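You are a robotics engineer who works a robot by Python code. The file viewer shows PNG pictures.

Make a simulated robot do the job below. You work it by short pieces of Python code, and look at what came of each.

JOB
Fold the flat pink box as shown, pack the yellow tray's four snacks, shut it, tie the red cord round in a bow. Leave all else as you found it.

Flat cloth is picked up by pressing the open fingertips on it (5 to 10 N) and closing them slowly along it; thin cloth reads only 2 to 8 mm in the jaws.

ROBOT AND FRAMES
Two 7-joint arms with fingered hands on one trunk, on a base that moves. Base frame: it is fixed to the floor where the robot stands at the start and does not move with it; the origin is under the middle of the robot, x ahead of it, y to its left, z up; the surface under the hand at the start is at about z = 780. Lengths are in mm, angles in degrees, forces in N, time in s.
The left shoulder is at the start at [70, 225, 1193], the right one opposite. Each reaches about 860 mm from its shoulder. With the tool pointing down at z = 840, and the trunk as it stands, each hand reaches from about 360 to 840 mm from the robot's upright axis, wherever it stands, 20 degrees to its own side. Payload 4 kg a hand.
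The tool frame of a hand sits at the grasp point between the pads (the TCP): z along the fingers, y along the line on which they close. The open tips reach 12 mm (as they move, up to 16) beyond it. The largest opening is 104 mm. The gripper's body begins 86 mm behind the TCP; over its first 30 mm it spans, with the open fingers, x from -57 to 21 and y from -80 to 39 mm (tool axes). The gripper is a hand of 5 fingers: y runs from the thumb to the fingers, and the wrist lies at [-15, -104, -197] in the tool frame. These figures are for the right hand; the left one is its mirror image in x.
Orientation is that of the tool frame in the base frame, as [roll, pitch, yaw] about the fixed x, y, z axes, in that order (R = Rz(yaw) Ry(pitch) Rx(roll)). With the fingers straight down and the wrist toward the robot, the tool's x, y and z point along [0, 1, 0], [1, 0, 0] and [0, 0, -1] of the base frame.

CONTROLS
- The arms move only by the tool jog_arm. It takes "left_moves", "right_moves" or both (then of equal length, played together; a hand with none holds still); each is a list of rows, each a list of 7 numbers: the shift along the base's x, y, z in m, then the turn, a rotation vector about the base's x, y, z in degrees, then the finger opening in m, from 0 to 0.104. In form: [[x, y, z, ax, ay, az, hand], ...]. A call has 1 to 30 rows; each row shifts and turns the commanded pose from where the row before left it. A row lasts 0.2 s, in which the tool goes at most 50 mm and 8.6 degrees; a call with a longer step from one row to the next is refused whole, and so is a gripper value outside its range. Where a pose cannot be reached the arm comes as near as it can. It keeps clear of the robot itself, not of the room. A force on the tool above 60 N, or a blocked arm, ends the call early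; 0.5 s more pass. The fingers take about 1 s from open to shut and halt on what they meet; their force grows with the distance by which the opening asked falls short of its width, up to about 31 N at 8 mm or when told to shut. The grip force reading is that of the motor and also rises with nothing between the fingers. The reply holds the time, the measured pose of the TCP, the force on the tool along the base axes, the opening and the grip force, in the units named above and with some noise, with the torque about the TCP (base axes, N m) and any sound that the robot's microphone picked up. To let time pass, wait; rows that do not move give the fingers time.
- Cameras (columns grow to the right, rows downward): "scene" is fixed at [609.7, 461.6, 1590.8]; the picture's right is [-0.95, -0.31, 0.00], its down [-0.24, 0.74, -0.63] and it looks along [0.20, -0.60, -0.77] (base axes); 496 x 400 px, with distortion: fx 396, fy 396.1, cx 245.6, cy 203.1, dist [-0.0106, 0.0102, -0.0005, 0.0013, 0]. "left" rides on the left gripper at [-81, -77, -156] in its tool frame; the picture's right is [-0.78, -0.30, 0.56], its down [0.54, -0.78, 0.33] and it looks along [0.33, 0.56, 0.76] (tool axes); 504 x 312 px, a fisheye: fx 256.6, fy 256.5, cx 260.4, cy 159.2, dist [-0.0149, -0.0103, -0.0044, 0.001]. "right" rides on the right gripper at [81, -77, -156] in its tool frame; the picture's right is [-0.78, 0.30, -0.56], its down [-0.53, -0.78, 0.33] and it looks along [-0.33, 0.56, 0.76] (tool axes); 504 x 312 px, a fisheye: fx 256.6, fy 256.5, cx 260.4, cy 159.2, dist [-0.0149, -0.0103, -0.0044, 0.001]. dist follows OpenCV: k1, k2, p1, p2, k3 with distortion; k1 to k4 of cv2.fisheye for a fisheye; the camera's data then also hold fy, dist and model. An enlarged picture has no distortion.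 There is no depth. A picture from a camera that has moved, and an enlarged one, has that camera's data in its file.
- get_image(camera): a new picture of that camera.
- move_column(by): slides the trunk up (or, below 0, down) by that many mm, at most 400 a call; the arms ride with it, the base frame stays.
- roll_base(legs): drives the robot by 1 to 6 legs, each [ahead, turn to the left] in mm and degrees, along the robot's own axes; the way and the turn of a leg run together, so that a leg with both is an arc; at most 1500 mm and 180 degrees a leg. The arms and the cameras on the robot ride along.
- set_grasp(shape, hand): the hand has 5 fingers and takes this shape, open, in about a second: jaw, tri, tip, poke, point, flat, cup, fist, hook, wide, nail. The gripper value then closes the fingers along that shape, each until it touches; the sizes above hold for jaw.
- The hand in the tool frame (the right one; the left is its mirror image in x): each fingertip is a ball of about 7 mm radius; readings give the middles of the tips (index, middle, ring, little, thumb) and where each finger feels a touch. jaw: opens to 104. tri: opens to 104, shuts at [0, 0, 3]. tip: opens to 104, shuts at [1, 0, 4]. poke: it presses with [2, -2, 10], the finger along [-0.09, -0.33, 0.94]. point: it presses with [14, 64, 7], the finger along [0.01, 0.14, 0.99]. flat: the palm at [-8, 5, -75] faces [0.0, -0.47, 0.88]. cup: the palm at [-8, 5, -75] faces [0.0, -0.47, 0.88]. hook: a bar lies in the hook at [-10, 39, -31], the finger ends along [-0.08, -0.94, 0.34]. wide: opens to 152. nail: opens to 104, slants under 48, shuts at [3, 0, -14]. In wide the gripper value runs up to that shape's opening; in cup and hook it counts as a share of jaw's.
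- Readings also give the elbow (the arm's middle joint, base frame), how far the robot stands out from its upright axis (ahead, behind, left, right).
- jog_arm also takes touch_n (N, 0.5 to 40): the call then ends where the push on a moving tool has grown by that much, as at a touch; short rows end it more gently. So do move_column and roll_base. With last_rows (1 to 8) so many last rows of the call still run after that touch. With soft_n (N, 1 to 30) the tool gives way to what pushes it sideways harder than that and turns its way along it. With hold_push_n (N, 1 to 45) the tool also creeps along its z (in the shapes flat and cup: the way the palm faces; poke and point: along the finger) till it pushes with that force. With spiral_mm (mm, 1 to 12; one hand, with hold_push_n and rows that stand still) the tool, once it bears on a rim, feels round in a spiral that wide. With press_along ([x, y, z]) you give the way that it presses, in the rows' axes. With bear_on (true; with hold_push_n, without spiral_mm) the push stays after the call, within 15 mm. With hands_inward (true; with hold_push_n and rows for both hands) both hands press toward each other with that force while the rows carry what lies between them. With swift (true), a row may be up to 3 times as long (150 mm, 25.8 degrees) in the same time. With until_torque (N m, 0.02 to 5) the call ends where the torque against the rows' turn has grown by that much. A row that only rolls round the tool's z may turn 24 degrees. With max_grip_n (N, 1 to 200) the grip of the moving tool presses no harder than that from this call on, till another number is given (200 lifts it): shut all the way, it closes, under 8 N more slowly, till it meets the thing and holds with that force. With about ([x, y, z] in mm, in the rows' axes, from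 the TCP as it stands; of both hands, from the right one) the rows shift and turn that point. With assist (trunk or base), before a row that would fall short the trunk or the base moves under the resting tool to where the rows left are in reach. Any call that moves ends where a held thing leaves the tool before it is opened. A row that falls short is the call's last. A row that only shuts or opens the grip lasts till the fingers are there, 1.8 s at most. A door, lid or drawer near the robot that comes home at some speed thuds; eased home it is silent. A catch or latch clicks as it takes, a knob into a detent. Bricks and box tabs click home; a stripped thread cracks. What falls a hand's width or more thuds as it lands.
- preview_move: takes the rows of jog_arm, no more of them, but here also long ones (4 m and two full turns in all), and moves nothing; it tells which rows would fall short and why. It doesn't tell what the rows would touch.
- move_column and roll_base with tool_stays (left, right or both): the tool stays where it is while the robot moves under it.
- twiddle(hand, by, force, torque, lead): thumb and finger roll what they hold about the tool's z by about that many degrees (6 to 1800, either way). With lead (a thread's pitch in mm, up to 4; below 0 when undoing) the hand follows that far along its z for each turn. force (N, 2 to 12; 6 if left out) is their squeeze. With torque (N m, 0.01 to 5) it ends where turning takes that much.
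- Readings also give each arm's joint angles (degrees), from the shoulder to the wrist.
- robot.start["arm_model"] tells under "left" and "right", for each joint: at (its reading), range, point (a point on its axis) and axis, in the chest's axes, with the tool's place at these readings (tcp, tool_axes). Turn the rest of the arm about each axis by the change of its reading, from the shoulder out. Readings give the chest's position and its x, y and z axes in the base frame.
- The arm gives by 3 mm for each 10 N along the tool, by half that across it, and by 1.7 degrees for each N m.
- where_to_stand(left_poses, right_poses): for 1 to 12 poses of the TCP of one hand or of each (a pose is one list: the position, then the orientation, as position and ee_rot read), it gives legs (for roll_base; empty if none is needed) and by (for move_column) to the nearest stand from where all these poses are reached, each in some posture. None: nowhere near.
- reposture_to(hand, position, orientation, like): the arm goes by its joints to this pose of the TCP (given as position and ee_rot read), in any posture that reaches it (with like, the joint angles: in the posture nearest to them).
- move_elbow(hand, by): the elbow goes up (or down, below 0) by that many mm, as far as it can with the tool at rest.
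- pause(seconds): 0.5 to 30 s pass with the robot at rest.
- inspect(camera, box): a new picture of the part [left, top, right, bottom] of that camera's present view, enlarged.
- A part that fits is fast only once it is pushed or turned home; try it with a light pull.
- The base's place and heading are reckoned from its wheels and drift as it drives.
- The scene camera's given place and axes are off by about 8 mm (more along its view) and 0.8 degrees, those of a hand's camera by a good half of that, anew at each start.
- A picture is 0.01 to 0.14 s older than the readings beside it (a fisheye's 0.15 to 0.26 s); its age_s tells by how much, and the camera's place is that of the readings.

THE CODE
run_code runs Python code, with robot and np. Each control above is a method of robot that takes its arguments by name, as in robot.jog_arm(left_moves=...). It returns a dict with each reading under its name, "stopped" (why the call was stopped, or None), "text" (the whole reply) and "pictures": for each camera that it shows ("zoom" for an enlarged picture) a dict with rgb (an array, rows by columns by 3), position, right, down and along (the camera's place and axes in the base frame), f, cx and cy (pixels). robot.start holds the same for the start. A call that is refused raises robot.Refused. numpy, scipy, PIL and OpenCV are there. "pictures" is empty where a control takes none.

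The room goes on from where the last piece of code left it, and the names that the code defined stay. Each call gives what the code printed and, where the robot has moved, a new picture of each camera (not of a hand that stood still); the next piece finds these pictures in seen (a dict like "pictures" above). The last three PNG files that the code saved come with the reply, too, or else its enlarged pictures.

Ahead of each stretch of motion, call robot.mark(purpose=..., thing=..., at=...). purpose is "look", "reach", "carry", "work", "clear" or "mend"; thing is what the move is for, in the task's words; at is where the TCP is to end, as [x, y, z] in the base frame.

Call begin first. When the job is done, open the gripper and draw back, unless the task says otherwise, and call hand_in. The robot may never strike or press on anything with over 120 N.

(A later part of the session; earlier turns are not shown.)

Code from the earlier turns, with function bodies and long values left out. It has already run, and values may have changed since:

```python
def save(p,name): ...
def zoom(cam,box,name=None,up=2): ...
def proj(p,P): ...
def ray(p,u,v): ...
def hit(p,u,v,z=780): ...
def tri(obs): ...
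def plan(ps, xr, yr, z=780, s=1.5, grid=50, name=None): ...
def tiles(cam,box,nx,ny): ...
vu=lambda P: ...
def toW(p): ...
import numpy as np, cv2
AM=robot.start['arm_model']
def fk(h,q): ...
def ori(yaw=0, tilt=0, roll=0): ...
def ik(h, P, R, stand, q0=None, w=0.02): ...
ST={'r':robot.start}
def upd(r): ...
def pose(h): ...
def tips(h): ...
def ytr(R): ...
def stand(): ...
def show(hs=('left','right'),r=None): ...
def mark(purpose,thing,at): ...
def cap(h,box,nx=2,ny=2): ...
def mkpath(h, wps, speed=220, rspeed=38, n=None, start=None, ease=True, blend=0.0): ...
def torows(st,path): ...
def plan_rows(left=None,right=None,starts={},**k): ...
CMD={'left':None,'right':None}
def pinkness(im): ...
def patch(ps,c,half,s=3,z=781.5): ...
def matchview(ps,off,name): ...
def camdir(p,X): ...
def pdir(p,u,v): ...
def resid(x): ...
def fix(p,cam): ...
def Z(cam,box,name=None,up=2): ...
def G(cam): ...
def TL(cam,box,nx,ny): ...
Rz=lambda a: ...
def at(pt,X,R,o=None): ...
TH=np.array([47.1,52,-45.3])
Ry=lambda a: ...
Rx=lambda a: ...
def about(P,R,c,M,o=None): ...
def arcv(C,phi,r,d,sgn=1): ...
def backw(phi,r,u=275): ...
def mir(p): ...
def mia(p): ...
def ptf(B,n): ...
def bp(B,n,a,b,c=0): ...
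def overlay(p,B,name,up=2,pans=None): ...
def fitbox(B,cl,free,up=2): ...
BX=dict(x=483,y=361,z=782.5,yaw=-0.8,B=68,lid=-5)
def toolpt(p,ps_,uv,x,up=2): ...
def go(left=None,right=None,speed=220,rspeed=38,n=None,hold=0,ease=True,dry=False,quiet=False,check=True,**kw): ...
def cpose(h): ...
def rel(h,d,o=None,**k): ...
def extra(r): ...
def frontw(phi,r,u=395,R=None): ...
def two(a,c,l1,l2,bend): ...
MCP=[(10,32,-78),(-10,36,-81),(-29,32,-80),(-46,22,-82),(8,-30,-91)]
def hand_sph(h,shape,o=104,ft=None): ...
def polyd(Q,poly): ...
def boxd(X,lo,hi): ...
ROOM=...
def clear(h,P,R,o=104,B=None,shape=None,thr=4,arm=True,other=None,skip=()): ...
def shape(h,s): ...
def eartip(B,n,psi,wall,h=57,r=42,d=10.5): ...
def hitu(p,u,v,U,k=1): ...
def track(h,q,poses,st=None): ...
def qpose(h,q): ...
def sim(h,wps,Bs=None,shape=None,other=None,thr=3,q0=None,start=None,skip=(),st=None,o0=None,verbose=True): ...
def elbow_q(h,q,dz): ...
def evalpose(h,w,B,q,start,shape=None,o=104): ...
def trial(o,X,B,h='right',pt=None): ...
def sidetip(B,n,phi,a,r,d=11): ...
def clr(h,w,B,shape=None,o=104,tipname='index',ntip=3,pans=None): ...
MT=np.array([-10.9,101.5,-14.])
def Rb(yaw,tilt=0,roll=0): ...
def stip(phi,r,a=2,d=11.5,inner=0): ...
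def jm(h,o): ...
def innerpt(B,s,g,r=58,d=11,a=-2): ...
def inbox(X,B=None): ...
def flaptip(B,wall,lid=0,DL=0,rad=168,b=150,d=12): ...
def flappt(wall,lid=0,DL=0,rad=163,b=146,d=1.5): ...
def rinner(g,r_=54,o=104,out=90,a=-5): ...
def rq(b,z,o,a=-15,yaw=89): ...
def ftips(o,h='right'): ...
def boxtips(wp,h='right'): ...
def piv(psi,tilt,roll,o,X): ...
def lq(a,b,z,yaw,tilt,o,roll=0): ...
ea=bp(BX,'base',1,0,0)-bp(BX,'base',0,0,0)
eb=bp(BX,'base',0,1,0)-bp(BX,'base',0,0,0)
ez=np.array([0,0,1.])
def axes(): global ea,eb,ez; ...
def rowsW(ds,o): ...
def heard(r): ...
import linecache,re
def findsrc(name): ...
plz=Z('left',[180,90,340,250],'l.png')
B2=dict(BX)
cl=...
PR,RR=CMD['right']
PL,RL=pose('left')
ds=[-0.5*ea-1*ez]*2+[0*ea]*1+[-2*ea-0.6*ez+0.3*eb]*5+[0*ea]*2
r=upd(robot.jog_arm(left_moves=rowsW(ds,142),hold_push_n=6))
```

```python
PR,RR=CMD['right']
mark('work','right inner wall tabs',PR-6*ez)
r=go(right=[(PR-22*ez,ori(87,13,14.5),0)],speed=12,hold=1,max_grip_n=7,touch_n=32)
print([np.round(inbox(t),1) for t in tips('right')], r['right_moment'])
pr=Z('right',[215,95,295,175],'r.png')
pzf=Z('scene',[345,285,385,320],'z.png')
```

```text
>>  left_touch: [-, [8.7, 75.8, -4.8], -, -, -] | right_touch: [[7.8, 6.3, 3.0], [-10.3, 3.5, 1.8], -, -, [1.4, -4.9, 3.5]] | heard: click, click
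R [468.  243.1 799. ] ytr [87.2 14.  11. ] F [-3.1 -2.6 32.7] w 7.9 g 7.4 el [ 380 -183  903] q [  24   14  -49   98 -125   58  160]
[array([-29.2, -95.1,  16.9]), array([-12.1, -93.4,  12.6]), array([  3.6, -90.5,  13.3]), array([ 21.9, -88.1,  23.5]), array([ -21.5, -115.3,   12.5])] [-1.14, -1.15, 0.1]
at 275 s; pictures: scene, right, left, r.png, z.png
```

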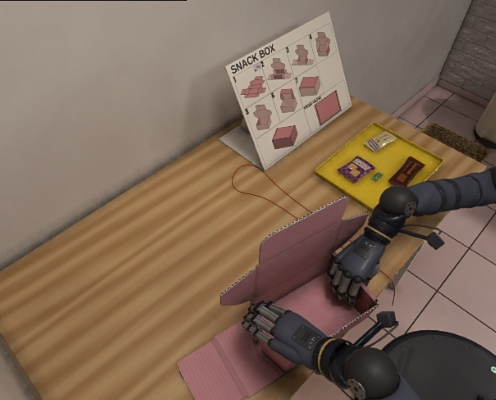

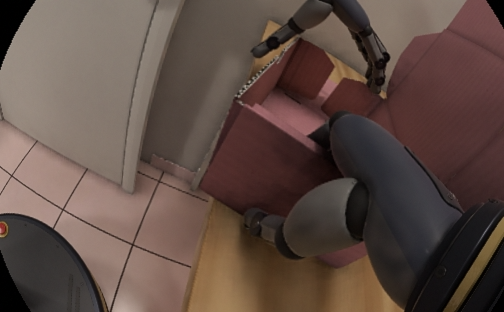

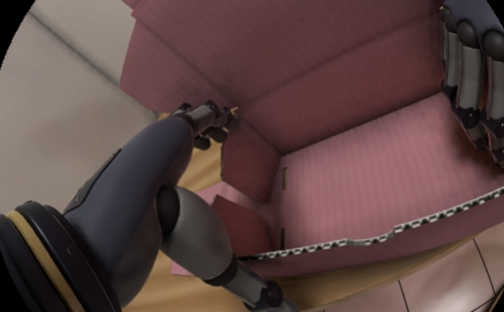

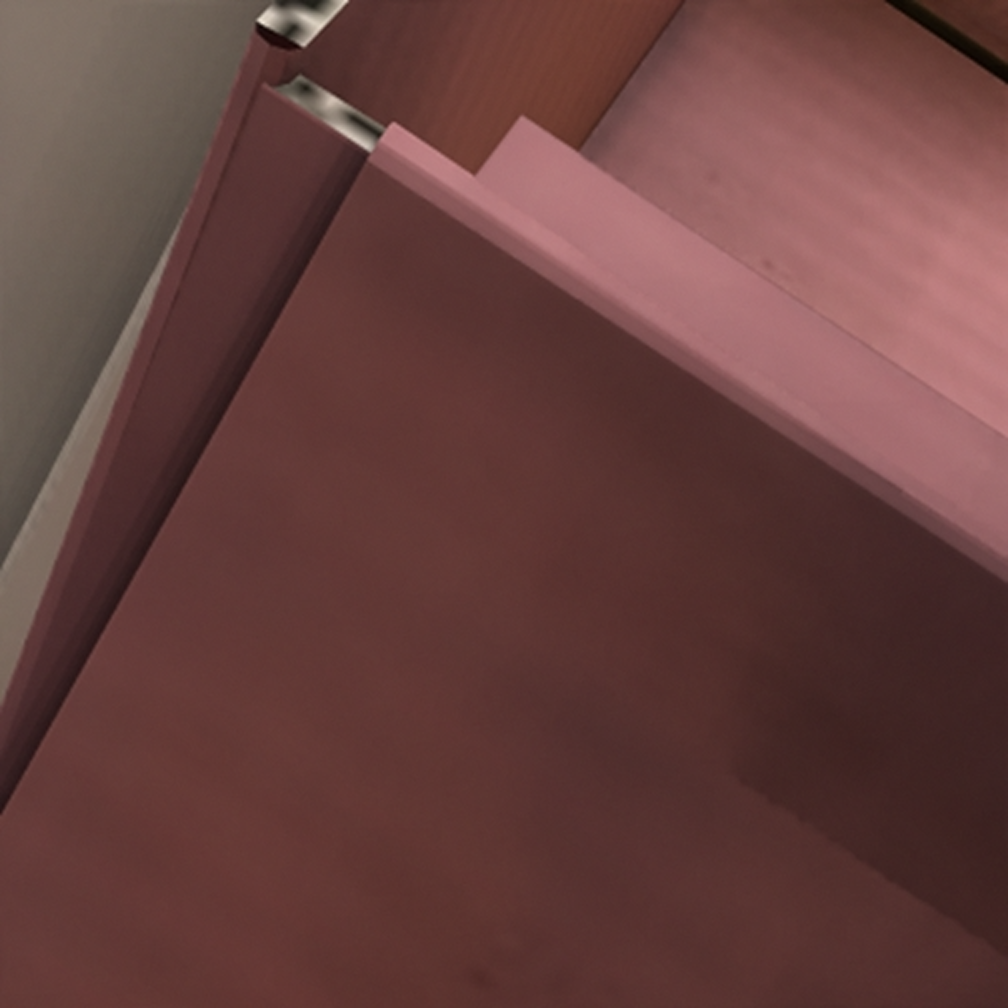

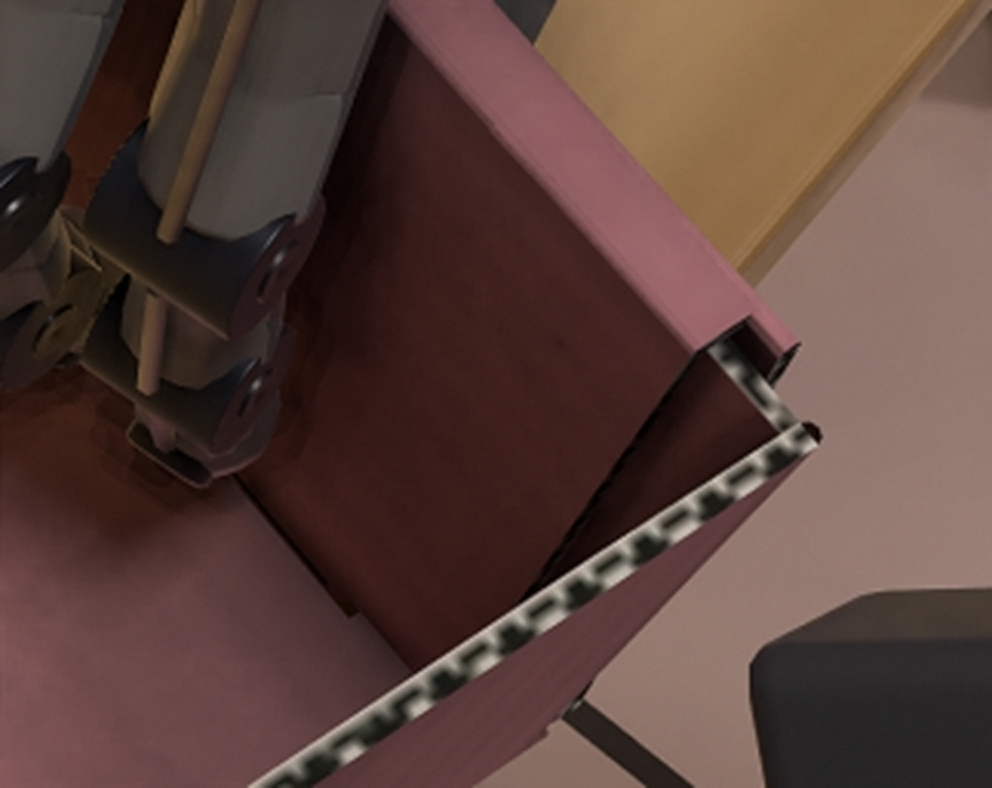

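```python
for nm in ['sim','clear','track','ik','shape','plan_rows','elbow_q']:
    s=findsrc(nm); print(s[-1][1] if s else ('no '+nm))
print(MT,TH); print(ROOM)
```

```text
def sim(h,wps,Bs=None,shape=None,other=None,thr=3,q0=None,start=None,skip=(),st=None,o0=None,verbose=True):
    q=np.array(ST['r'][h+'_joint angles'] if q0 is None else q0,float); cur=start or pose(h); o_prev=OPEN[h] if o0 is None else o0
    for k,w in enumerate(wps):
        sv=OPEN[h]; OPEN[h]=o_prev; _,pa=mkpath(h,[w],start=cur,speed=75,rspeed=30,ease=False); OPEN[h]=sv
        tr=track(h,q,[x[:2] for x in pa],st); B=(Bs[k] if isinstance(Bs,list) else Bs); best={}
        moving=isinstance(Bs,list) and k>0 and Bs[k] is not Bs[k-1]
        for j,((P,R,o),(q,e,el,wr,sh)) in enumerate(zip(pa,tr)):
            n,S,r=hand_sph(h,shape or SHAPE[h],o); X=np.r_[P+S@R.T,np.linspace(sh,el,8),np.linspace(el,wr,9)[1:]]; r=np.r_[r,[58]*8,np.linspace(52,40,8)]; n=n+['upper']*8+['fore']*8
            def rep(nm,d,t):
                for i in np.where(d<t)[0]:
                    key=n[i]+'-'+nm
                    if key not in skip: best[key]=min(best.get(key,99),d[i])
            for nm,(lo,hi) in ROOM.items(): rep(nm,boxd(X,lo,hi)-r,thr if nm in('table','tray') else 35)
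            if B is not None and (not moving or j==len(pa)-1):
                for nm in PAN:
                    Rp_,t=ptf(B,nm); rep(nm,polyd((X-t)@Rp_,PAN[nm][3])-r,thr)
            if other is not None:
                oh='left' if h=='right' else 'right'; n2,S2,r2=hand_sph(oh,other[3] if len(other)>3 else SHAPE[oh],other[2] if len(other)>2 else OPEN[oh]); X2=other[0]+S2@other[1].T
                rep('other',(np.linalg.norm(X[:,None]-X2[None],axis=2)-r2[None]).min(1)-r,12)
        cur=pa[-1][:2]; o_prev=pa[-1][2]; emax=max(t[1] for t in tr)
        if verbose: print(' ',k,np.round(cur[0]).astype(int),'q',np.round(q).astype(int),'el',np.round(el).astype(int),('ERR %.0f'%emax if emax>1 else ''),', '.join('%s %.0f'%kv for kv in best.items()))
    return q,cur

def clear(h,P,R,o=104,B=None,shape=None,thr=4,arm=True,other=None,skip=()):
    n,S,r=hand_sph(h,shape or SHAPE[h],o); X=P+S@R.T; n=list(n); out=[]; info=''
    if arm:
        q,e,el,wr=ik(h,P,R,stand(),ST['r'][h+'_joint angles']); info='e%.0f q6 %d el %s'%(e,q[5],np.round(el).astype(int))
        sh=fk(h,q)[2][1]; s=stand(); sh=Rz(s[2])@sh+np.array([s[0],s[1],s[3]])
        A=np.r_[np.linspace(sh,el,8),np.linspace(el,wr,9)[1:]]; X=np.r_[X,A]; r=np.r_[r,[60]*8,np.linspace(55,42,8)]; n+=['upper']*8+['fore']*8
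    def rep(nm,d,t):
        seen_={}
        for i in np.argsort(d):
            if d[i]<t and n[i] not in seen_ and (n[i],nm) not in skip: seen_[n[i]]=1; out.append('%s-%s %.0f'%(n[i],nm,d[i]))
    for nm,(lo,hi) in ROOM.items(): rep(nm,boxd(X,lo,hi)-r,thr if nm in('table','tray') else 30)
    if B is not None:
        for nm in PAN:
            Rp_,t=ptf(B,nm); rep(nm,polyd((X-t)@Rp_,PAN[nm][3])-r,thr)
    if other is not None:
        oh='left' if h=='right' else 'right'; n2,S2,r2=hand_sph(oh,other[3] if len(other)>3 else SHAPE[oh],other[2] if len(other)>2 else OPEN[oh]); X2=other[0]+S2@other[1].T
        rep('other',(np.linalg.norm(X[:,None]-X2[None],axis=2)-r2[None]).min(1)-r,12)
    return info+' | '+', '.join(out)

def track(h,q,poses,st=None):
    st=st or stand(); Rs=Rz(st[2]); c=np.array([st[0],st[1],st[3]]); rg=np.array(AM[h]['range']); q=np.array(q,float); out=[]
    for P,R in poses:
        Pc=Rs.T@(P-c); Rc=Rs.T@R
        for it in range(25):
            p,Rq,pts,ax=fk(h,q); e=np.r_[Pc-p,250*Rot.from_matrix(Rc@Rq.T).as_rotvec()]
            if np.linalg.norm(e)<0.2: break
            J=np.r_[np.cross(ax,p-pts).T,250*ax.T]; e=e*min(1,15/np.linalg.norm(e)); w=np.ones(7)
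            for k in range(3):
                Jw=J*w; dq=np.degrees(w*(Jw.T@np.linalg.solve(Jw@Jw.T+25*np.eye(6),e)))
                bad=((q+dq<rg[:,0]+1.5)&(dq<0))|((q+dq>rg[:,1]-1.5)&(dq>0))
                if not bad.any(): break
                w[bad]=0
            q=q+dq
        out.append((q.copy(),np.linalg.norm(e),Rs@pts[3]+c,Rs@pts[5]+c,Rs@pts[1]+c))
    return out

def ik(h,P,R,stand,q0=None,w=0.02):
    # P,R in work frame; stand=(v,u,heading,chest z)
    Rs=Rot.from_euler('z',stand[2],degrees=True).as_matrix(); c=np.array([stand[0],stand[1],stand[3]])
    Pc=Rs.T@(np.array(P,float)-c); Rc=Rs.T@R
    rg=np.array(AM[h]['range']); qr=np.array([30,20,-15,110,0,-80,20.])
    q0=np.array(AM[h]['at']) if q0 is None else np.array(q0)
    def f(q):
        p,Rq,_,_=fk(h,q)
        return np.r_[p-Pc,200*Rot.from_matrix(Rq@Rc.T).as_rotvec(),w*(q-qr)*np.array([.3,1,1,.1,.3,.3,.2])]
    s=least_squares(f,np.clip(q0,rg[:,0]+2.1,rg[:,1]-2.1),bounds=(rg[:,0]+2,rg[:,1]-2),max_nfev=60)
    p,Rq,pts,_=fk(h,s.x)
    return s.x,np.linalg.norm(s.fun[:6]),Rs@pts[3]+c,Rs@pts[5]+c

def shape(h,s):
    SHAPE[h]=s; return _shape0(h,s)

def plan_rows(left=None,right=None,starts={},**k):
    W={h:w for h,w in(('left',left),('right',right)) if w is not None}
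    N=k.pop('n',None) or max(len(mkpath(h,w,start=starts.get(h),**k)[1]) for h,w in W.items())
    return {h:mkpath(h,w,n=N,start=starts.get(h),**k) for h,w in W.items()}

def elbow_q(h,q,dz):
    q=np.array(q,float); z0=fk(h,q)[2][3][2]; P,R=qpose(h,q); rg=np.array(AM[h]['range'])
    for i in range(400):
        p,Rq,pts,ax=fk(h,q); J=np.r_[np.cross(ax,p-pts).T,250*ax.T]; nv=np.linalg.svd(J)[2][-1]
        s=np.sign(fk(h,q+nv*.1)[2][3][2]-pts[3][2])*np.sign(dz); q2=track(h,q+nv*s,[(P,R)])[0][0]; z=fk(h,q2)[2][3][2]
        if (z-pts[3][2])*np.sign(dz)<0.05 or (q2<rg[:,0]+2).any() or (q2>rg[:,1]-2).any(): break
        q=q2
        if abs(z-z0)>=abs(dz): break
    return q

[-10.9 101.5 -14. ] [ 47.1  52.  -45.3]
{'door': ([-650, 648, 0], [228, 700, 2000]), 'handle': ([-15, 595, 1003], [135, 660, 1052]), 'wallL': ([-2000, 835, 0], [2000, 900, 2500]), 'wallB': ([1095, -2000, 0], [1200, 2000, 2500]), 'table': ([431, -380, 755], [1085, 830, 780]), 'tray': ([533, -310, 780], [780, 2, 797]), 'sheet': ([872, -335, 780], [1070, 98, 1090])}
at 275 s; pictures: none, as the robot has not moved
```

```python
n_,S_,r_=hand_sph('left','flat',104)
for nm in dict.fromkeys(n_):
    ii=[i for i in range(len(n_)) if n_[i]==nm]; print(nm,np.round(S_[ii[0]]),np.round(S_[ii[-1]]),r_[ii[0]],r_[ii[-1]])
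BT=dict(BX); BT.update(x=505,y=296,yaw=12,F=85,B=85,FL=78,BL=78,TR=0,IR=180,SR=90,SL=0,IL=0)
def RB(B,yaw,tilt=0,roll=0): return ori(yaw+B['yaw'],tilt,roll)
def st(B,**k): C=dict(B); C.update(k); return C
def sidept(B,th,r,a,d=9):
    t=np.radians(th); return bp(B,'base',a,108+r*np.cos(t)+d*np.sin(t),-1.5+r*np.sin(t)-d*np.cos(t))
def lin(B,g,r_=54,o=104,out=90,a=-5,yaw=-90,tilt=0):
    H=np.array([108+84*np.cos(np.radians(out))-3,84*np.sin(np.radians(out))+2]); gg=np.radians(g-(90-out))
    return at(jm('left',o),bp(B,'base',a,H[0]-r_*np.sin(gg)+11*np.cos(gg),H[1]+r_*np.cos(gg)+11*np.sin(gg)),RB(B,yaw,tilt),o)
wps=[lin(BT,0,50,104,55,yaw=-50,tilt=15),lin(BT,0,50,104,90,yaw=-65,tilt=15),lin(BT,60,54,104,90,yaw=-80,tilt=12),lin(BT,100,54,104,90,yaw=-88,tilt=5),lin(BT,140,54,50),lin(BT,178,60,10),(bp(BT,'base',-18,105,16),RB(BT,-92,13,-12),8)]
Bs=[st(BT,SL=55),st(BT,SL=90),st(BT,SL=90,IL=60),st(BT,SL=90,IL=100),st(BT,SL=90,IL=140),st(BT,SL=90,IL=178),st(BT,SL=90,IL=180)]
sim('left',wps,Bs,'jaw');
```

```text
index [-10.  32. -78.] [-12.  95. -23.] 11.0 7.3
middle [ 10.  36. -81.] [ 11. 102. -14.] 11.0 7.3
ring [ 29.  32. -80.] [ 32.  91. -17.] 11.0 7.3
little [ 46.  22. -82.] [ 53.  73. -34.] 11.0 7.3
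thumb [ -8. -30. -91.] [-47.  52. -45.] 15.0 7.3
palm [ -2.  22. -84.] [  32.  -32. -112.] 15.0 19.0
cuff [  15.  -52. -128.] [  15.  -72. -154.] 36.0 42.0
wrist [  15. -104. -197.] [  15. -104. -197.] 52.0 52.0
cam [ -85.  -83. -165.] [ -85.  -83. -165.] 23.0 23.0
stalk [ -10.  -85. -170.] [ -75.  -83. -165.] 9.0 9.0
  0 [408 509 877] q [-19  66  12 104 109 -55 -61] el [  -7  554 1063]  index-DL -10, middle-DL -10, ring-DL -9, little-DL -2, thumb-SL -5, thumb-TL -8, thumb-IL -10, upper-handle -18, little-IL -8, palm-IL -0, cuff-IL 1, fore-handle -32, ring-IL -9, upper-door 33, middle-IL -8, fore-door 5, index-IL -5, wrist-door 26
  1 [432 448 908] q [  2  66  -6 106 110 -64 -61] el [  43  566 1059]  upper-door 24, fore-door 9, upper-handle -28, fore-handle -29, index-IL -7, middle-IL -2
  2 [455 407 897] q [ 21  57 -20 101 104 -77 -65] el [ 107  555 1027]  upper-door 25, fore-door 30, upper-handle -28, fore-handle -23, index-IL -3, middle-IL -2, ring-IL 3
  3 [465 398 869] q [ 29  52 -28  97  97 -83 -67] el [ 143  545 1017]  upper-handle -15, fore-handle -2, index-IL -1, middle-IL -2, ring-IL 2
  4 [470 384 839] q [ 30  49 -33  97  89 -82 -66] el [ 157  536 1007]  upper-handle -4, fore-handle 24, thumb-FL -1, index-IL -2, middle-IL -2, ring-IL 2
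  5 [468 394 813] q [ 28  48 -34  94  89 -81 -71] el [ 152  533 1001]  upper-handle 6, fore-handle 34, thumb-FL -8, thumb-SL -1, index-IL -3, middle-IL -3, ring-IL -2, little-IL -1
  6 [466 395 799] q [ 32  42 -33  75 101 -91 -79] el [181 515 989]  upper-handle 14, thumb-FL -7, palm-BL -0, little-SL -1, thumb-SL -2, palm-SL -5, index-TL 0, ring-TL 2, little-TL -8, palm-TL -9, index-IL -2, middle-IL -2, ring-IL -1, little-IL -9, palm-IL -6
at 275 s; pictures: none, as the robot has not moved
```

```python
def P2(B,t0=15):
    wps=[lin(B,60,54,104,60,yaw=-60,tilt=10),lin(B,70,54,104,90,yaw=-80,tilt=12),lin(B,100,54,104,90,yaw=-88,tilt=5),lin(B,140,54,50),lin(B,178,60,10),(bp(B,'base',-18,105,16),RB(B,-92,13,-12),8)]
    return wps
for (x,y,yw) in [(560,296,12),(600,296,12),(600,296,0),(620,280,20),(580,300,25)]:
    B=st(BT,x=x,y=y,yaw=yw); print(x,y,yw)
    w0=(bp(B,'base',-60,170,150),RB(B,-10,15),104)
    q,cur=sim('left',[w0]+P2(B),None,'jaw')
    wr=(bp(B,'base',-20,-105,16),RB(B,98,13,11),8)
    sim('right',[wr],None,'jaw')
```

```text
560 296 12
  0 [466 450 933] q [ -6  50   5 131  43 -63  17] el [ 30 514 983]  upper-handle 25
  1 [481 458 904] q [ 17  56 -11 100  94 -71 -50] el [  96  551 1020]  upper-handle -15, fore-handle -10
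  2 [511 402 889] q [ 30  45 -22  90  96 -83 -65] el [167 527 998]  upper-handle -10, fore-handle -4
  3 [520 398 869] q [ 36  42 -29  86  91 -88 -69] el [ 199  519 1002]  upper-handle 29
  4 [525 384 839] q [ 37  39 -33  85  85 -87 -69] el [210 508 995]  
  5 [523 394 813] q [ 36  39 -33  82  84 -86 -73] el [206 506 990]  
  6 [521 395 799] q [ 40  33 -32  60  95 -95 -82] el [241 486 989]  
  0 [562 189 799] q [ 41  13 -46  70 -96  76 121] el [ 451 -165  958]  
600 296 12
  0 [506 450 933] q [  6  47  -3 125  41 -66  15] el [ 75 511 969]  upper-handle 32
  1 [521 458 904] q [ 26  50 -15  93  90 -75 -51] el [ 140  539 1007]  upper-handle -4, fore-handle 2
  2 [551 402 889] q [ 37  39 -24  81  93 -85 -67] el [208 512 997]  upper-handle 5, fore-handle 27
  3 [560 398 869] q [ 43  36 -31  76  88 -90 -72] el [ 239  502 1006]  
  4 [565 384 839] q [ 43  33 -35  75  82 -89 -73] el [ 249  491 1000]  
  5 [563 394 813] q [ 42  33 -35  71  82 -87 -77] el [246 489 995]  
  6 [561 395 799] q [ 48  26 -34  45  91 -97 -87] el [ 288  464 1006]  
  0 [602 189 799] q [ 46  10 -44  58 -94  78 114] el [ 468 -142  978]  
600 296 0
  0 [540 466 933] q [ 15  51  -8 112  58 -59  -2] el [101 533 994]  upper-handle 5, fore-handle 13
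  1 [556 471 904] q [ 40  44 -22  75  93 -85 -66] el [ 204  529 1018]  upper-handle -3, fore-handle 6
  2 [574 410 889] q [ 48  34 -29  65  94 -95 -81] el [ 261  497 1018]  
  3 [582 405 869] q [ 52  30 -35  60  88 -98 -87] el [ 286  485 1028]  
  4 [584 390 839] q [ 51  29 -39  61  83 -95 -87] el [ 289  475 1019]  
  5 [584 400 813] q [ 50  28 -39  57  83 -93 -92] el [ 290  471 1016]  
  6 [582 401 799] q [  63   16  -41   15   86 -103 -109] el [ 361  421 1062] ERR 6 
  0 [580 191 799] q [  38   15  -43   75 -101   68  131] el [ 440 -179  949]  
620 280 20
  0 [505 419 933] q [  7  38  -7 130  25 -76  24] el [ 96 478 937]  
  1 [519 429 904] q [ 20  49 -13 103  81 -70 -37] el [125 532 994]  upper-handle 6, fore-handle 15
  2 [557 378 889] q [ 33  39 -22  89  87 -79 -56] el [197 505 984]  upper-handle 11, fore-handle 27
  3 [566 376 869] q [ 39  35 -29  82  84 -85 -62] el [230 497 993]  
  4 [573 363 839] q [ 41  32 -34  79  78 -84 -62] el [245 484 989]  
  5 [569 372 813] q [ 39  32 -34  77  78 -82 -66] el [238 483 984]  
  6 [567 373 799] q [ 42  27 -30  56  90 -90 -77] el [266 464 986]  
  0 [637 174 799] q [ 56   5 -45  35 -91  86  97] el [ 492 -101 1020]  
580 300 25
  0 [454 429 933] q [ -4  40   1 139  23 -77  28] el [ 44 474 940]  
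  1 [466 440 904] q [  5  57  -4 113  83 -63 -32] el [  59  545 1016]  upper-handle -8, fore-handle -0
  2 [508 392 889] q [ 22  47 -17 100  89 -73 -51] el [136 526 989]  upper-handle -6, fore-handle 2
  3 [518 391 869] q [ 30  44 -25  94  86 -80 -56] el [173 521 992]  upper-handle 17
  4 [526 378 839] q [ 32  40 -30  91  80 -81 -56] el [190 509 986]  upper-handle 32
  5 [522 387 813] q [ 30  40 -30  89  80 -79 -60] el [182 507 980]  
  6 [519 388 799] q [ 32  36 -27  71  94 -85 -70] el [202 492 972]  
  0 [606 196 799] q [ 54   3 -47  39 -91  87  98] el [ 485  -91 1012]
at 275 s; pictures: none, as the robot has not moved
```

```python
s0=stand(); print(s0, AM['left']['range'])
IF=np.array([-12,95,-23.])
def P1(B,yaw=0,tilt=18,a=-48):
    R=RB(B,yaw,tilt)
    W=[at(IF,bp(B,'base',a-45,175,25),R,104),at(IF,bp(B,'base',a-30,175,-18),R,104),at(IF,bp(B,'base',a,175,-16),R,104)]
    Bs=[B]*3
    for th in (20,45,70,90):
        W.append(at(IF,sidept(B,th,66,a+th*.15),R,104)); Bs.append(st(B,SL=th))
    return W,Bs
for hd in (15.5,0,-8):
    S=(s0[0],s0[1],hd,s0[3]); print('heading',hd)
    W,Bs=P1(BT)
    q0=ik('left',*pose('left'),S,ST['r']['left_joint angles'])[0] if hd!=15.5 else None
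    q,cur=sim('left',W[1:],Bs[1:],'flat',st=S,q0=q0,skip=('index-SL','middle-SL'),thr=2)
    print(' P2'); q,cur=sim('left',[(bp(BT,'base',-60,190,150),RB(BT,-20,15),104)]+P2(BT),None,'jaw',st=S,q0=q,start=cur)
```

```text
(np.float64(91.30591644610863), np.float64(34.29693312726708), np.float64(15.525007618639371), np.float64(1194.1)) [[-66.0, 170.0], [-23.0, 147.0], [-147.0, 147.0], [2.0, 144.0], [-164.0, 164.0], [-115.0, 115.0], [-172.0, 172.0]]
heading 15.5
  0 [308 445 714] q [-47  30   8 118  16 -17  13] el [-135  377  986]  index-DL -10, middle-DL -10, ring-DL -8, thumb-FL -8, middle-table -7, ring-table 0, ring-TL -2, ring-IL -7, index-table 0, middle-TL -5, little-IL 0, middle-IL 0
  1 [338 452 716] q [-42  30   7 117  17 -20  13] el [-113  387  969]  middle-TL -9, middle-IL -8, index-table 2, middle-table -2, ring-IL -4
  2 [341 450 744] q [-43  31   9 122  17 -25  15] el [-117  391  975]  index-table 0, middle-table -4, middle-TL -6, middle-IL -7, ring-IL 0
  3 [347 439 771] q [-43  31  10 127  17 -30  15] el [-118  388  974]  index-TL -3, middle-TL 1, middle-IL 0
  4 [355 419 789] q [-41  28   9 132  14 -36  16] el [-113  375  963]  thumb-F 2, index-TL -9, index-IL -3
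  5 [363 398 796] q [-39  25   6 134  10 -40  15] el [-107  359  951]  thumb-F -2, index-FL -7, index-TL -3, index-IL -0
 P2
  0 [407 469 933] q [-41  66  31 131  65 -41   4] el [ -49  546 1088]  fore-handle 14, upper-handle 12
  1 [426 458 904] q [-46 102  18 109 144 -33 -78] el [  75  597 1232]  upper-door -7, upper-handle 12, fore-handle 15, fore-door 2
  2 [456 402 889] q [-64 116  32 103 159 -39 -98] el [ 163  590 1247] ERR 9 upper-door -8, fore-door 2
  3 [465 398 869] q [ -64  126   29  100  159  -39 -101] el [ 212  571 1267] ERR 12 upper-door 8, fore-door 21
  4 [470 384 839] q [ -64  134   24  103  159  -31 -100] el [ 248  551 1281] ERR 15 upper-door 25
  5 [468 394 813] q [ -64  134   22  103  159  -28 -101] el [ 248  552 1280] ERR 15 
  6 [466 395 799] q [-64 127  24 102 159 -39 -99] el [ 216  570 1268] ERR 15 upper-door 20
heading 0
  0 [308 445 714] q [-62  16  22 118  37  -7  -7] el [-108  357 1029]  index-DL -10, middle-DL -10, ring-DL -8, thumb-FL -8, middle-table -7, ring-table 0, ring-TL -2, ring-IL -7, index-table 0, middle-TL -5, little-IL 0, middle-IL 0
  1 [338 452 716] q [-57  16  24 117  36 -13  -6] el [ -92  358 1006]  middle-TL -9, middle-IL -8, index-table 2, middle-table -2, ring-IL -4
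  2 [341 450 744] q [-58  15  27 123  36 -17  -5] el [ -98  353 1011]  index-table 0, middle-table -4, middle-TL -6, middle-IL -7, ring-IL 0
  3 [347 439 771] q [-58  13  29 129  35 -23  -4] el [-101  340 1009]  index-TL -3, middle-TL 1, middle-IL 0
  4 [355 419 789] q [-56   9  28 134  31 -28  -3] el [-99 319 999]  thumb-F 2, index-TL -9, index-IL -3
  5 [363 398 796] q [-54   5  26 137  27 -32  -3] el [-94 298 988]  thumb-F -2, index-FL -7, index-TL -3, index-IL -0
 P2
  0 [407 469 933] q [-64  40  59 135  76 -43 -12] el [ -51  485 1079]  
  1 [426 458 904] q [-57  59  51 115 110 -59 -60] el [  35  549 1097]  upper-handle 6, fore-handle 7
  2 [456 402 889] q [-46  74  31 110 122 -58 -76] el [ 115  579 1126]  upper-door 11, upper-handle 3, fore-handle 5, fore-door 21
  3 [465 398 869] q [-44  88  19 107 127 -52 -82] el [ 173  589 1180]  upper-door 1, fore-door 15
  4 [470 384 839] q [-53 102  17 107 135 -39 -87] el [ 233  580 1224]  upper-door 2, fore-door 18
  5 [468 394 813] q [-61 103  20 104 140 -37 -94] el [ 243  579 1218]  upper-door 11
  6 [466 395 799] q [ -62  106   15   96  162  -48 -109] el [ 256  575 1223] ERR 15 upper-door 21
heading -8
  0 [308 445 714] q [-64   3  31 116  88 -10 -60] el [ -90  317 1036]  index-DL -10, middle-DL -10, ring-DL -8, thumb-FL -8, middle-table -7, ring-table 0, ring-TL -2, ring-IL -7, index-table 0, middle-TL -5, little-IL 0, middle-IL 0
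  1 [338 452 716] q [-58   2  34 116  70 -16 -43] el [ -73  310 1007]  middle-TL -9, middle-IL -8, index-table 2, middle-table -2, ring-IL -4
  2 [341 450 744] q [-58   0  38 122  65 -22 -38] el [ -76  295 1007]  index-table 0, middle-table -4, middle-TL -6, middle-IL -7, ring-IL 0
  3 [347 439 771] q [-57  -4  41 128  59 -27 -33] el [ -77  277 1003]  index-TL -3, middle-TL 1, middle-IL 0
  4 [355 419 789] q [-56  -8  41 133  53 -32 -29] el [-73 253 996]  thumb-F 2, index-TL -9, index-IL -3
  5 [363 398 796] q [-54 -11  40 136  48 -34 -28] el [-67 231 989]  thumb-F -2, index-FL -7, index-TL -3, index-IL -0
 P2
  0 [407 469 933] q [-60  23  67 135  82 -53 -23] el [ -38  429 1041]  
  1 [426 458 904] q [-56  43  60 116 106 -70 -61] el [  41  508 1057]  fore-handle 20, upper-handle 29
  2 [456 402 889] q [-48  54  46 112 111 -72 -72] el [ 105  538 1062]  upper-handle 0, fore-handle 7
  3 [465 398 869] q [-46  62  38 110 108 -72 -74] el [ 142  555 1083]  upper-handle -7, fore-handle 8
  4 [470 384 839] q [-43  67  28 111 104 -65 -72] el [ 167  562 1096]  upper-door 28, upper-handle -5, fore-handle 23
  5 [468 394 813] q [-42  67  24 107 104 -63 -76] el [ 167  561 1091]  upper-door 29, upper-handle 3, fore-handle 34
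  6 [466 395 799] q [-25  66   7  90 121 -75 -87] el [ 198  553 1068]  upper-door 30, upper-handle 7
at 275 s; pictures: none, as the robot has not moved
```

```python
print(findsrc('hand_sph')[-1][1]); print(findsrc('mkpath')[-1][1]); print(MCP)
for nm in ['chain','finger','knuck']: 
    s=findsrc(nm)
    if s: print(s[-1][1])
```

```text
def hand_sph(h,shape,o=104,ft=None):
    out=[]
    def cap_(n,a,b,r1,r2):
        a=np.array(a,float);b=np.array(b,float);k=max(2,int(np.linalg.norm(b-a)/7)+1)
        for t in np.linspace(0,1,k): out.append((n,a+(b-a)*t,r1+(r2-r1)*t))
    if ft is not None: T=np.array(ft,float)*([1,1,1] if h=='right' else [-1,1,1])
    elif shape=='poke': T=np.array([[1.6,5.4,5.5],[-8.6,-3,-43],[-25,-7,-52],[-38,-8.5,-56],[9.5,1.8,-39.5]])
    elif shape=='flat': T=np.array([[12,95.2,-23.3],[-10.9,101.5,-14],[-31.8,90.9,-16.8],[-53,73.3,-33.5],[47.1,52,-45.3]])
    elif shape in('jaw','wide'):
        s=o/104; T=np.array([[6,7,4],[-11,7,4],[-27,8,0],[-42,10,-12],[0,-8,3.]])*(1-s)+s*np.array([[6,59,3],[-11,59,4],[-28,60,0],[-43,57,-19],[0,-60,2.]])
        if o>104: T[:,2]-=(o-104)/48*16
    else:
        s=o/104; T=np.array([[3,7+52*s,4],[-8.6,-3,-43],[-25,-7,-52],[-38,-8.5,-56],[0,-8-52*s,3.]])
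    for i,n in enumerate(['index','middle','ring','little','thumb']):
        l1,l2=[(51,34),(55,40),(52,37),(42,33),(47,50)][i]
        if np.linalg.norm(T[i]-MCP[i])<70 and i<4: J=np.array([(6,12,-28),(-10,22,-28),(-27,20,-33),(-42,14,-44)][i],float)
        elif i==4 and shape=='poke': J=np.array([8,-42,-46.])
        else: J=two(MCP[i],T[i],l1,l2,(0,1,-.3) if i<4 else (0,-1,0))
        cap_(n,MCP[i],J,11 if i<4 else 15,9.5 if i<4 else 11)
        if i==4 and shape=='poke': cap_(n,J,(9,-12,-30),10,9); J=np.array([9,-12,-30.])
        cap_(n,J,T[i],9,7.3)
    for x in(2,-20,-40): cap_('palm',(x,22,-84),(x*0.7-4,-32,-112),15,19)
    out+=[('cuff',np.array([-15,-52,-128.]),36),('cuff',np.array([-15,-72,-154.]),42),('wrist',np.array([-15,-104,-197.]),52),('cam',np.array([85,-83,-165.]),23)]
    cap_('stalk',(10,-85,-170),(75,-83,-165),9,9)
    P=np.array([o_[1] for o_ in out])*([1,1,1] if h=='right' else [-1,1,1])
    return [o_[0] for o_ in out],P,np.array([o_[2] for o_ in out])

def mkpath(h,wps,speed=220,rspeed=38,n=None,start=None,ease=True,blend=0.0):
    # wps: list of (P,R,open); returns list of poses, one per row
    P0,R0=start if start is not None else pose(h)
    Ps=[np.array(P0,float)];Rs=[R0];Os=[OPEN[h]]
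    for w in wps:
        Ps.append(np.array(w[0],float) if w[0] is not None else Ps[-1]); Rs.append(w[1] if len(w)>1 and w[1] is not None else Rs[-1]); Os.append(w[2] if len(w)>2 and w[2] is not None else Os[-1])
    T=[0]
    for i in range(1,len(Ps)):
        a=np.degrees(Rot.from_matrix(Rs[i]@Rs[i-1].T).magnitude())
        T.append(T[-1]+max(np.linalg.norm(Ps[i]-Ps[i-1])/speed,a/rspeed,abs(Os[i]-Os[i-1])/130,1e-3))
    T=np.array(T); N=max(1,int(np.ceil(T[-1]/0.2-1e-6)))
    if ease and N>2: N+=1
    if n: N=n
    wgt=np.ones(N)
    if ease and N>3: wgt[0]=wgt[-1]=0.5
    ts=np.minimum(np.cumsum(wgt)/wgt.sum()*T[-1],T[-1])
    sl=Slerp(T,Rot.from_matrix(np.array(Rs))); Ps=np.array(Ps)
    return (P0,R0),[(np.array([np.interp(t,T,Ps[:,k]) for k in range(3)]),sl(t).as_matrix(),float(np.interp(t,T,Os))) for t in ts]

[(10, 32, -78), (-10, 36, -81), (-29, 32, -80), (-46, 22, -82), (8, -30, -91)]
at 275 s; pictures: none, as the robot has not moved
```

```python
def wtip(o,x=-6):
    return np.array([x,np.interp(o,[0,104,132,152],[7,59,70.7,81.5]),np.interp(o,[0,45,94,104,120,132,152],[4,4.7,5,3.7,0,-3.7,-13])])
def flp(B,th,r,a,d=10,g=0):
    t=np.radians(th)
    if g==0: return sidept(B,th,r,a,d)
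    H=np.array([108+86*np.cos(t),-1.5+86*np.sin(t)]); G_=np.radians(th+g); H=H+4*np.array([np.cos(np.radians(th+g/2)),np.sin(np.radians(th+g/2))])
    return bp(B,'base',a,H[0]+(r-90)*np.cos(G_)+d*np.sin(G_),H[1]+(r-90)*np.sin(G_)-d*np.cos(G_))
def LW(B,th,g,r,a,d,psi,tilt,o,x=-6): return at(wtip(o,x),flp(B,th,r,a,d,g),RB(B,psi,tilt),o),st(B,SL=th,IL=g)
def arcL(B,p0=-20):
    S=[LW(B,0,0,140,-100,36,p0,42,150),LW(B,0,0,140,-44,30,p0,42,150),LW(B,22,0,140,-42,20,p0-8,38,150),LW(B,48,0,140,-36,11,-48,28,140),LW(B,72,0,142,-28,10,-62,18,125),LW(B,90,0,144,-22,10,-70,14,110),
       LW(B,90,35,144,-20,10,-77,12,104),LW(B,90,70,144,-20,10,-83,9,104),LW(B,90,105,144,-20,10,-88,4,90)]
    return [s[0] for s in S],[s[1] for s in S]
for (x,y,yw,p0) in [(560,295,25,-20),(560,295,25,-10),(575,290,33,-25)]:
    B=st(BT,x=x,y=y,yaw=yw); print(x,y,yw,p0)
    W,Bs=arcL(B,p0)
    up=(bp(B,'base',-150,190,90),RB(B,p0,25),150)
    q,cur=sim('left',[up]+W,[None]+Bs,'wide',thr=1)
    sim('right',[(bp(B,'base',-21,-105,16),RB(B,100,13,11),8)],None,'jaw')
```

```text
560 295 25 -20
  0 [344 404 873] q [-52  36  19 142  24 -29  14] el [-145  407 1017] ERR 5 
  1 [313 479 683] q [-41  36  -2  90  20  32  11] el [-108  415  980]  
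  2 [363 503 689] q [-33  39  -5  88  20  27  14] el [-75 435 966]  middle-IL -10
  3 [363 508 756] q [-42  53   1 100  23  21  20] el [ -85  494 1035]  index-IL -3, middle-IL -6
  4 [383 500 836] q [-63  80  22 108   7  22  51] el [ -24  574 1154]  fore-handle -32, upper-handle 21, wrist-door 10, upper-door 16, fore-door 20, index-IL -7, middle-IL -6
  5 [419 473 891] q [-64  89  37 110 -38  28 102] el [  20  591 1182]  wrist-door 10, upper-door -1, fore-door 6, fore-handle -32, index-IL -1, middle-IL 1
  6 [452 439 913] q [-63 100  38 110 -39  30 108] el [  80  599 1212]  upper-door -9, fore-door 2, fore-handle 34, index-IL -0
  7 [475 412 913] q [-64 111  38 106 -31  30 102] el [ 134  596 1235]  upper-door -9, fore-door 3, index-IL -0
  8 [491 393 893] q [-64 122  32 103 -17  29  89] el [ 194  580 1259]  upper-door -2, fore-door 12, index-IL -1, middle-IL -1
  9 [502 381 867] q [-64 136  24  98  -2  28  76] el [ 255  547 1282]  upper-door 19, fore-door 34, index-IL -0, middle-IL -1
  0 [585 191 799] q [ 51   5 -48  48 -91  87 102] el [ 479 -109  998]  
560 295 25 -10
  0 [344 404 873] q [-50  33  12 141   1 -30  34] el [-142  391 1002] ERR 15 
  1 [313 470 683] q [-40  13  14  95 -14  25  31] el [-109  296  938] ERR 9 
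  2 [364 494 689] q [-33  17  11  93 -14  19  34] el [-79 326 921]  middle-IL -6, ring-IL 0
  3 [362 499 756] q [-42  34  10 107 -11  10  44] el [-111  408  979]  index-IL -2, middle-IL -8
  4 [383 500 836] q [-57  77  19 108  -4  22  61] el [ -35  567 1140]  fore-handle -29, upper-handle 27, wrist-door 10, upper-door 23, fore-door 22, index-IL -7, middle-IL -6
  5 [419 473 891] q [-64  89  37 110 -38  28 102] el [  20  591 1182]  wrist-door 10, upper-door -1, fore-door 6, fore-handle -32, index-IL -1, middle-IL 1
  6 [452 439 913] q [-63 100  38 110 -39  30 108] el [  80  599 1212]  upper-door -9, fore-door 2, fore-handle 34, index-IL -0
  7 [475 412 913] q [-64 111  38 106 -31  30 102] el [ 134  596 1235]  upper-door -9, fore-door 3, index-IL -0
  8 [491 393 893] q [-64 122  32 103 -17  29  89] el [ 194  580 1259]  upper-door -2, fore-door 12, index-IL -1, middle-IL -1
  9 [502 381 867] q [-64 135  24  98  -2  28  76] el [ 255  547 1282]  upper-door 19, fore-door 34, index-IL -0, middle-IL -1
  0 [585 191 799] q [ 51   5 -48  48 -91  87 102] el [ 479 -109  998]  
575 290 33 -25
  0 [346 368 873] q [-50  35   8 142   2 -28  30] el [-141  400 1007] ERR 15 
  1 [304 442 683] q [-43  19   9  95 -11  29  29] el [-123  320  954] ERR 10 
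  2 [351 473 689] q [-36  23   7  93 -10  24  32] el [-94 353 938]  middle-IL -10
  3 [350 479 756] q [-45  39   9 106  -7  16  41] el [-117  428  999]  index-IL -3, middle-IL -5
  4 [371 468 836] q [-60  69  20 118  -1   8  55] el [ -68  547 1124]  fore-handle 7, index-IL -7, middle-IL -6
  5 [411 446 891] q [-64  84  36 120 -64  19 129] el [  -4  583 1169]  upper-door 7, fore-handle 2, fore-door 19, index-IL -1, middle-IL 1
  6 [448 418 913] q [-62  97  38 118 -60  21 132] el [  65  598 1206]  upper-door -8, fore-door 7, fore-handle 28, index-IL -0
  7 [475 395 913] q [-64 109  38 114 -47  21 122] el [ 124  597 1231]  upper-door -9, fore-door 7, index-IL -0
  8 [493 377 893] q [-64 121  33 108 -27  19 104] el [ 187  582 1257]  upper-door -4, fore-door 14, index-IL -1, middle-IL -1
  9 [506 367 867] q [-64 134  26 103  -6  19  86] el [ 249  551 1280]  upper-door 16, fore-door 33, index-IL -0, middle-IL -1
  0 [615 191 799] q [ 65  -8 -49  10 -91  94  78] el [ 491  -15 1080] ERR 1
at 275 s; pictures: none, as the robot has not moved
```

```python
def nullscan(h,q,P,R,S=None,n=70):
    rg=np.array(AM[h]['range']); out=[]
    for sg in (1,-1):
        qq=np.array(q,float); prev=None
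        for i in range(n):
            p,Rq,pts,ax=fk(h,qq); J=np.r_[np.cross(ax,p-pts).T,250*ax.T]; nv=np.linalg.svd(J)[2][-1]
            if prev is None: nv=nv*sg
            elif nv@prev<0: nv=-nv
            prev=nv
            t=track(h,qq+nv*3,[(P,R)],S)[0]; qq=t[0]
            if t[1]>1 or (qq<rg[:,0]+3).any() or (qq>rg[:,1]-3).any(): break
            out.append(t)
    return out
def roomcl(t):
    q,e,el,wr,sh=t; X=np.r_[np.linspace(sh,el,10),np.linspace(el,wr,10)]; r=np.r_[np.linspace(60,68,10),np.linspace(68,48,10)]
    return min((boxd(X,*ROOM[k])-r).min() for k in ('door','handle','table'))
qref=np.array([30,45,-22,90,90,-83,-62.])
for (x,y,yw) in [(560,295,12),(575,295,25),(540,260,25)]:
    B=st(BT,x=x,y=y,yaw=yw); print(x,y,yw)
    for w in P2(B):
        t0=track('left',qref,[w[:2]]*3)[-1]; sc=nullscan('left',t0[0],w[0],w[1])+[t0]
        sc=[t for t in sc if t[2][2]<1080]
        b=max(sc,key=roomcl); print('  ',np.round(w[0]),'def',np.round(t0[2]),round(roomcl(t0)),'best',np.round(b[2]),round(roomcl(b)),np.round(b[0]))
```

```text
560 295 12
   [481. 457. 904.] def [  97.  547. 1014.] -20 best [196. 407. 910.] 114 [  21.   17.   22.  101.   60. -111.  -59.]
   [511. 401. 889.] def [168. 523. 993.] 12 best [219. 418. 925.] 142 [  26.   19.    9.   91.   69. -111.  -68.]
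   [520. 397. 869.] def [200. 515. 998.] 35 best [233. 427. 937.] 137 [  30.   21.    0.   86.   66. -111.  -74.]
   [525. 383. 839.] def [211. 505. 991.] 50 best [235. 416. 931.] 149 [  29.   19.   -4.   85.   59. -109.  -76.]
   [523. 393. 813.] def [206. 503. 986.] 50 best [226. 422. 930.] 141 [  28.   20.   -5.   82.   60. -106.  -80.]
   [521. 394. 799.] def [241. 483. 986.] 87 best [250. 448. 960.] 124 [  36.   24.  -13.   60.   78. -105.  -83.]
575 295 25
   [461. 435. 904.] def [  54.  546. 1019.] -19 best [183. 356. 887.] 129 [  16.    9.   28.  114.   51. -111.  -51.]
   [503. 387. 889.] def [132. 525. 987.] 3 best [207. 374. 900.] 166 [  21.   11.   16.  102.   59. -109.  -60.]
   [513. 386. 869.] def [168. 520. 990.] 15 best [217. 395. 912.] 161 [  24.   15.    7.   96.   58. -109.  -64.]
   [521. 373. 839.] def [186. 508. 983.] 35 best [213. 404. 915.] 152 [  24.   17.   -1.   93.   56. -104.  -65.]
   [517. 382. 813.] def [178. 506. 977.] 34 best [201. 410. 913.] 144 [  22.   19.   -2.   91.   57. -100.  -67.]
   [514. 383. 799.] def [196. 491. 969.] 57 best [210. 437. 932.] 118 [ 26.  24.  -6.  73.  76. -99. -70.]
540 260 25
   [426. 400. 904.] def [  21.  544. 1027.] -17 best [132. 353. 876.] 135 [   7.   11.   25.  124.   56. -108.  -45.]
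   [468. 352. 889.] def [101. 527. 986.] 2 best [181. 345. 883.] 179 [  14.    8.   17.  113.   58. -112.  -57.]
   [478. 351. 869.] def [139. 522. 985.] 7 best [187. 377. 894.] 170 [  17.   14.    7.  107.   58. -110.  -60.]
   [486. 338. 839.] def [159. 510. 976.] 24 best [180. 395. 899.] 161 [  17.   18.   -3.  104.   57. -104.  -59.]
   [482. 347. 813.] def [149. 508. 971.] 25 best [165. 402. 899.] 152 [  15.   20.   -3.  102.   58. -100.  -62.]
   [479. 348. 799.] def [157. 494. 959.] 45 best [169. 430. 914.] 121 [ 18.  25.  -6.  86.  77. -96. -64.]
at 275 s; pictures: none, as the robot has not moved
```

```python
def FW(B,th,g,r,a,d,psi,tilt,roll=0): return at(IF,flp(B,th,r,a,d,g),RB(B,psi,tilt,roll),104),st(B,SL=th,IL=g)
def arcF(B,r=112,psi=-8,tl=20):
    S=[(at(IF,bp(B,'base',-85,108+r,15),RB(B,psi,tl),104),st(B,SL=14)),(at(IF,bp(B,'base',-38,108+r,14),RB(B,psi,tl),104),st(B,SL=16))]
    S+=[FW(B,th,0,r,-36,d,psi-th*.12,tl-th*.06) for th,d in [(30,17),(50,14),(70,11),(90,9)]]
    return [s[0] for s in S],[s[1] for s in S]
for (x,y,yw) in [(585,295,18),(600,300,12)]:
    B=st(BT,x=x,y=y,yaw=yw); print(x,y,yw)
    W,Bs=arcF(B)
    up=(pose('left')[0]+[0,0,40],pose('left')[1],142)
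    q,cur=sim('left',[up]+W,[None]+Bs,'flat',thr=1)
    for dz in (0,-40):
        q2=elbow_q('left',q,dz) if dz else q
        S=[LW(B,54,0,140,-30,14,-30,12,104),LW(B,75,0,142,-26,10,-45,12,104),LW(B,90,0,144,-22,10,-58,12,104),LW(B,90,35,144,-20,10,-70,12,104),LW(B,90,70,144,-20,10,-80,9,104),LW(B,90,105,144,-20,10,-88,4,90)]
        print('  jaw dz',dz); sim('left',[s[0] for s in S],None,'jaw',thr=1,q0=q2,start=cur)
    sim('right',[(bp(B,'base',-21,-105,16),RB(B,100,13,11),8)],None,'jaw')
```

```text
585 295 18
  0 [503 431 878] q [  1  41  -6 123  32 -62  16] el [ 64 484 945]  
  1 [354 476 744] q [-41  36   9 117  25 -20  10] el [-107  417  981]  
  2 [399 490 743] q [-31  38   5 112  26 -24  11] el [-67 435 961]  index-IL -7, middle-IL -7, ring-IL -0
  3 [401 490 771] q [-31  45   6 116  32 -27  12] el [-65 468 986]  index-IL -8, middle-IL 1
  4 [407 471 809] q [-31  48   8 123  33 -34  14] el [-60 481 996]  index-IL -5
  5 [417 442 835] q [-27  48   6 128  33 -42  16] el [-46 487 992]  index-IL -0
  6 [429 408 847] q [-21  47   0 132  30 -49  17] el [-24 487 977]  index-IL -1
  jaw dz 0
  0 [438 496 878] q [-23  73   6 117  72 -34  -6] el [  -4  569 1097]  upper-handle -14, fore-handle -7, upper-door 21, fore-door 31
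  1 [463 466 907] q [  0  72  -9 113  89 -43 -26] el [  34  576 1089]  upper-door 13, fore-door 23, upper-handle -17, fore-handle -10
  2 [487 443 917] q [ 16  63 -17 107  95 -58 -39] el [  79  568 1052]  upper-door 16, fore-door 26, upper-handle -32, fore-handle -22
  3 [509 419 913] q [ 27  55 -23 100  96 -68 -49] el [ 127  554 1029]  upper-door 26, fore-door 35, upper-handle -27, fore-handle -18
  4 [526 399 893] q [ 34  49 -29  93  95 -76 -57] el [ 170  540 1017]  upper-handle -12, fore-handle 13
  5 [538 388 867] q [ 40  43 -35  86  91 -81 -63] el [ 205  525 1013]  upper-handle 18
  jaw dz -40
  0 [438 496 878] q [-16  54  13 117  68 -52 -15] el [  -6  522 1008]  upper-handle 15, fore-handle 18
  1 [463 466 907] q [ -2  58   3 113  82 -58 -28] el [  37  545 1022]  upper-handle -8, fore-handle -2
  2 [487 443 917] q [ 13  56  -8 107  89 -66 -39] el [  85  547 1014]  upper-handle -10, fore-handle -4
  3 [509 419 913] q [ 24  50 -15 100  92 -74 -49] el [ 132  537 1003]  upper-handle -7, fore-handle -1
  4 [526 399 893] q [ 31  44 -23  93  90 -80 -57] el [174 525 998]  upper-handle 4, fore-handle 26
  5 [538 388 867] q [ 37  40 -29  86  86 -85 -63] el [207 512 997]  upper-handle 32
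  0 [597 189 799] q [ 49   8 -46  51 -92  83 107] el [ 476 -123  990]  
600 300 12
  0 [503 431 878] q [  1  41  -6 123  32 -62  16] el [ 64 484 945]  
  1 [389 504 744] q [-33  48   4 109  41 -16   3] el [-68 477 998]  
  2 [435 514 743] q [-22  48  -2 104  41 -20   2] el [-28 487 979]  index-IL -7, middle-IL -7, ring-IL -0
  3 [437 513 771] q [-21  55  -3 107  47 -22   3] el [ -23  515 1009]  upper-handle 22, fore-handle 27, index-IL -8, middle-IL 1
  4 [441 494 809] q [-22  57   0 114  47 -28   6] el [ -21  524 1020]  upper-handle 13, fore-handle 20, index-IL -5
  5 [448 464 835] q [-18  57  -1 120  45 -36   9] el [ -12  526 1018]  upper-handle 11, fore-handle 21, index-IL -0
  6 [456 429 847] q [-13  55  -5 124  42 -43  11] el [   4  523 1004]  upper-handle 12, fore-handle 23, index-IL -1
  jaw dz 0
  0 [475 515 878] q [  0  70 -10 106  85 -39 -24] el [  34  573 1078]  upper-handle -24, fore-handle -21, upper-door 17, fore-door 23
  1 [497 483 907] q [ 15  64 -16 102  94 -55 -38] el [  75  569 1055]  upper-door 18, fore-door 24, upper-handle -32, fore-handle -26
  2 [518 457 917] q [ 27  57 -21  96  97 -67 -49] el [ 123  559 1037]  upper-door 24, fore-door 29, upper-handle -29, fore-handle -24
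  3 [537 431 913] q [ 35  50 -27  88  98 -76 -58] el [ 169  545 1025]  upper-handle -18, fore-handle 4
  4 [552 410 893] q [ 41  44 -32  81  96 -82 -66] el [ 209  528 1021]  upper-handle 15
  5 [563 397 867] q [ 46  38 -38  75  91 -86 -72] el [ 241  512 1021]  
  jaw dz -40
  0 [475 515 878] q [ -2  59   1 106  79 -51 -26] el [  35  546 1023]  upper-handle -9, fore-handle -8
  1 [497 483 907] q [ 12  57  -7 102  88 -62 -38] el [  80  551 1022]  upper-handle -14, fore-handle -11
  2 [518 457 917] q [ 24  52 -15  96  92 -72 -48] el [ 128  546 1015]  upper-handle -13, fore-handle -10
  3 [537 431 913] q [ 33  46 -21  88  94 -80 -58] el [ 174  533 1009]  upper-handle -4, fore-handle 16
  4 [552 410 893] q [ 39  41 -27  81  92 -86 -65] el [ 212  518 1008]  upper-handle 26
  5 [563 397 867] q [ 44  36 -33  75  88 -89 -72] el [ 242  503 1010]  
  0 [601 193 799] q [ 47   9 -45  56 -93  79 112] el [ 470 -134  982]
at 275 s; pictures: none, as the robot has not moved
```

```python
PR,RR=CMD['right']; PL,RL=pose('left')
mark('work','left back ear',PL-22*eb)
go(left=[(PL+1.0*ez-3*eb,RL,142),(PL+1.0*ez-13*eb-2.5*ea,RL,142),(PL+1.0*ez-22*eb-1*ea,RL,142)],right=[(PR+14*ez,ori(87,13,12),0)],speed=22)
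plz=Z('left',[180,90,340,250],'l.png')
```

```text
>>  left_touch: [-, [6.2, 79.0, -7.7], -, -, -] | right_touch: [[7.1, 6.2, 2.6], [-9.0, 3.9, 2.1], -, -, [0.9, -4.3, 3.6]]
L [499.2 411.  835.2] ytr [ 3.5 13.   0. ] F [ 0.5  0.6 -1.2] w 141.1 g 0.0 el [ 54 465 927] q [ -3  37  -9 122  25 -59  16]
R [467.  242.  798.2] ytr [87.1 13.5 10.9] F [-0.5 -1.  11.2] w 7.5 g 7.3 el [ 378 -182  902] q [  24   14  -49   98 -126   59  161]
at 277 s; pictures: scene, left, l.png
```

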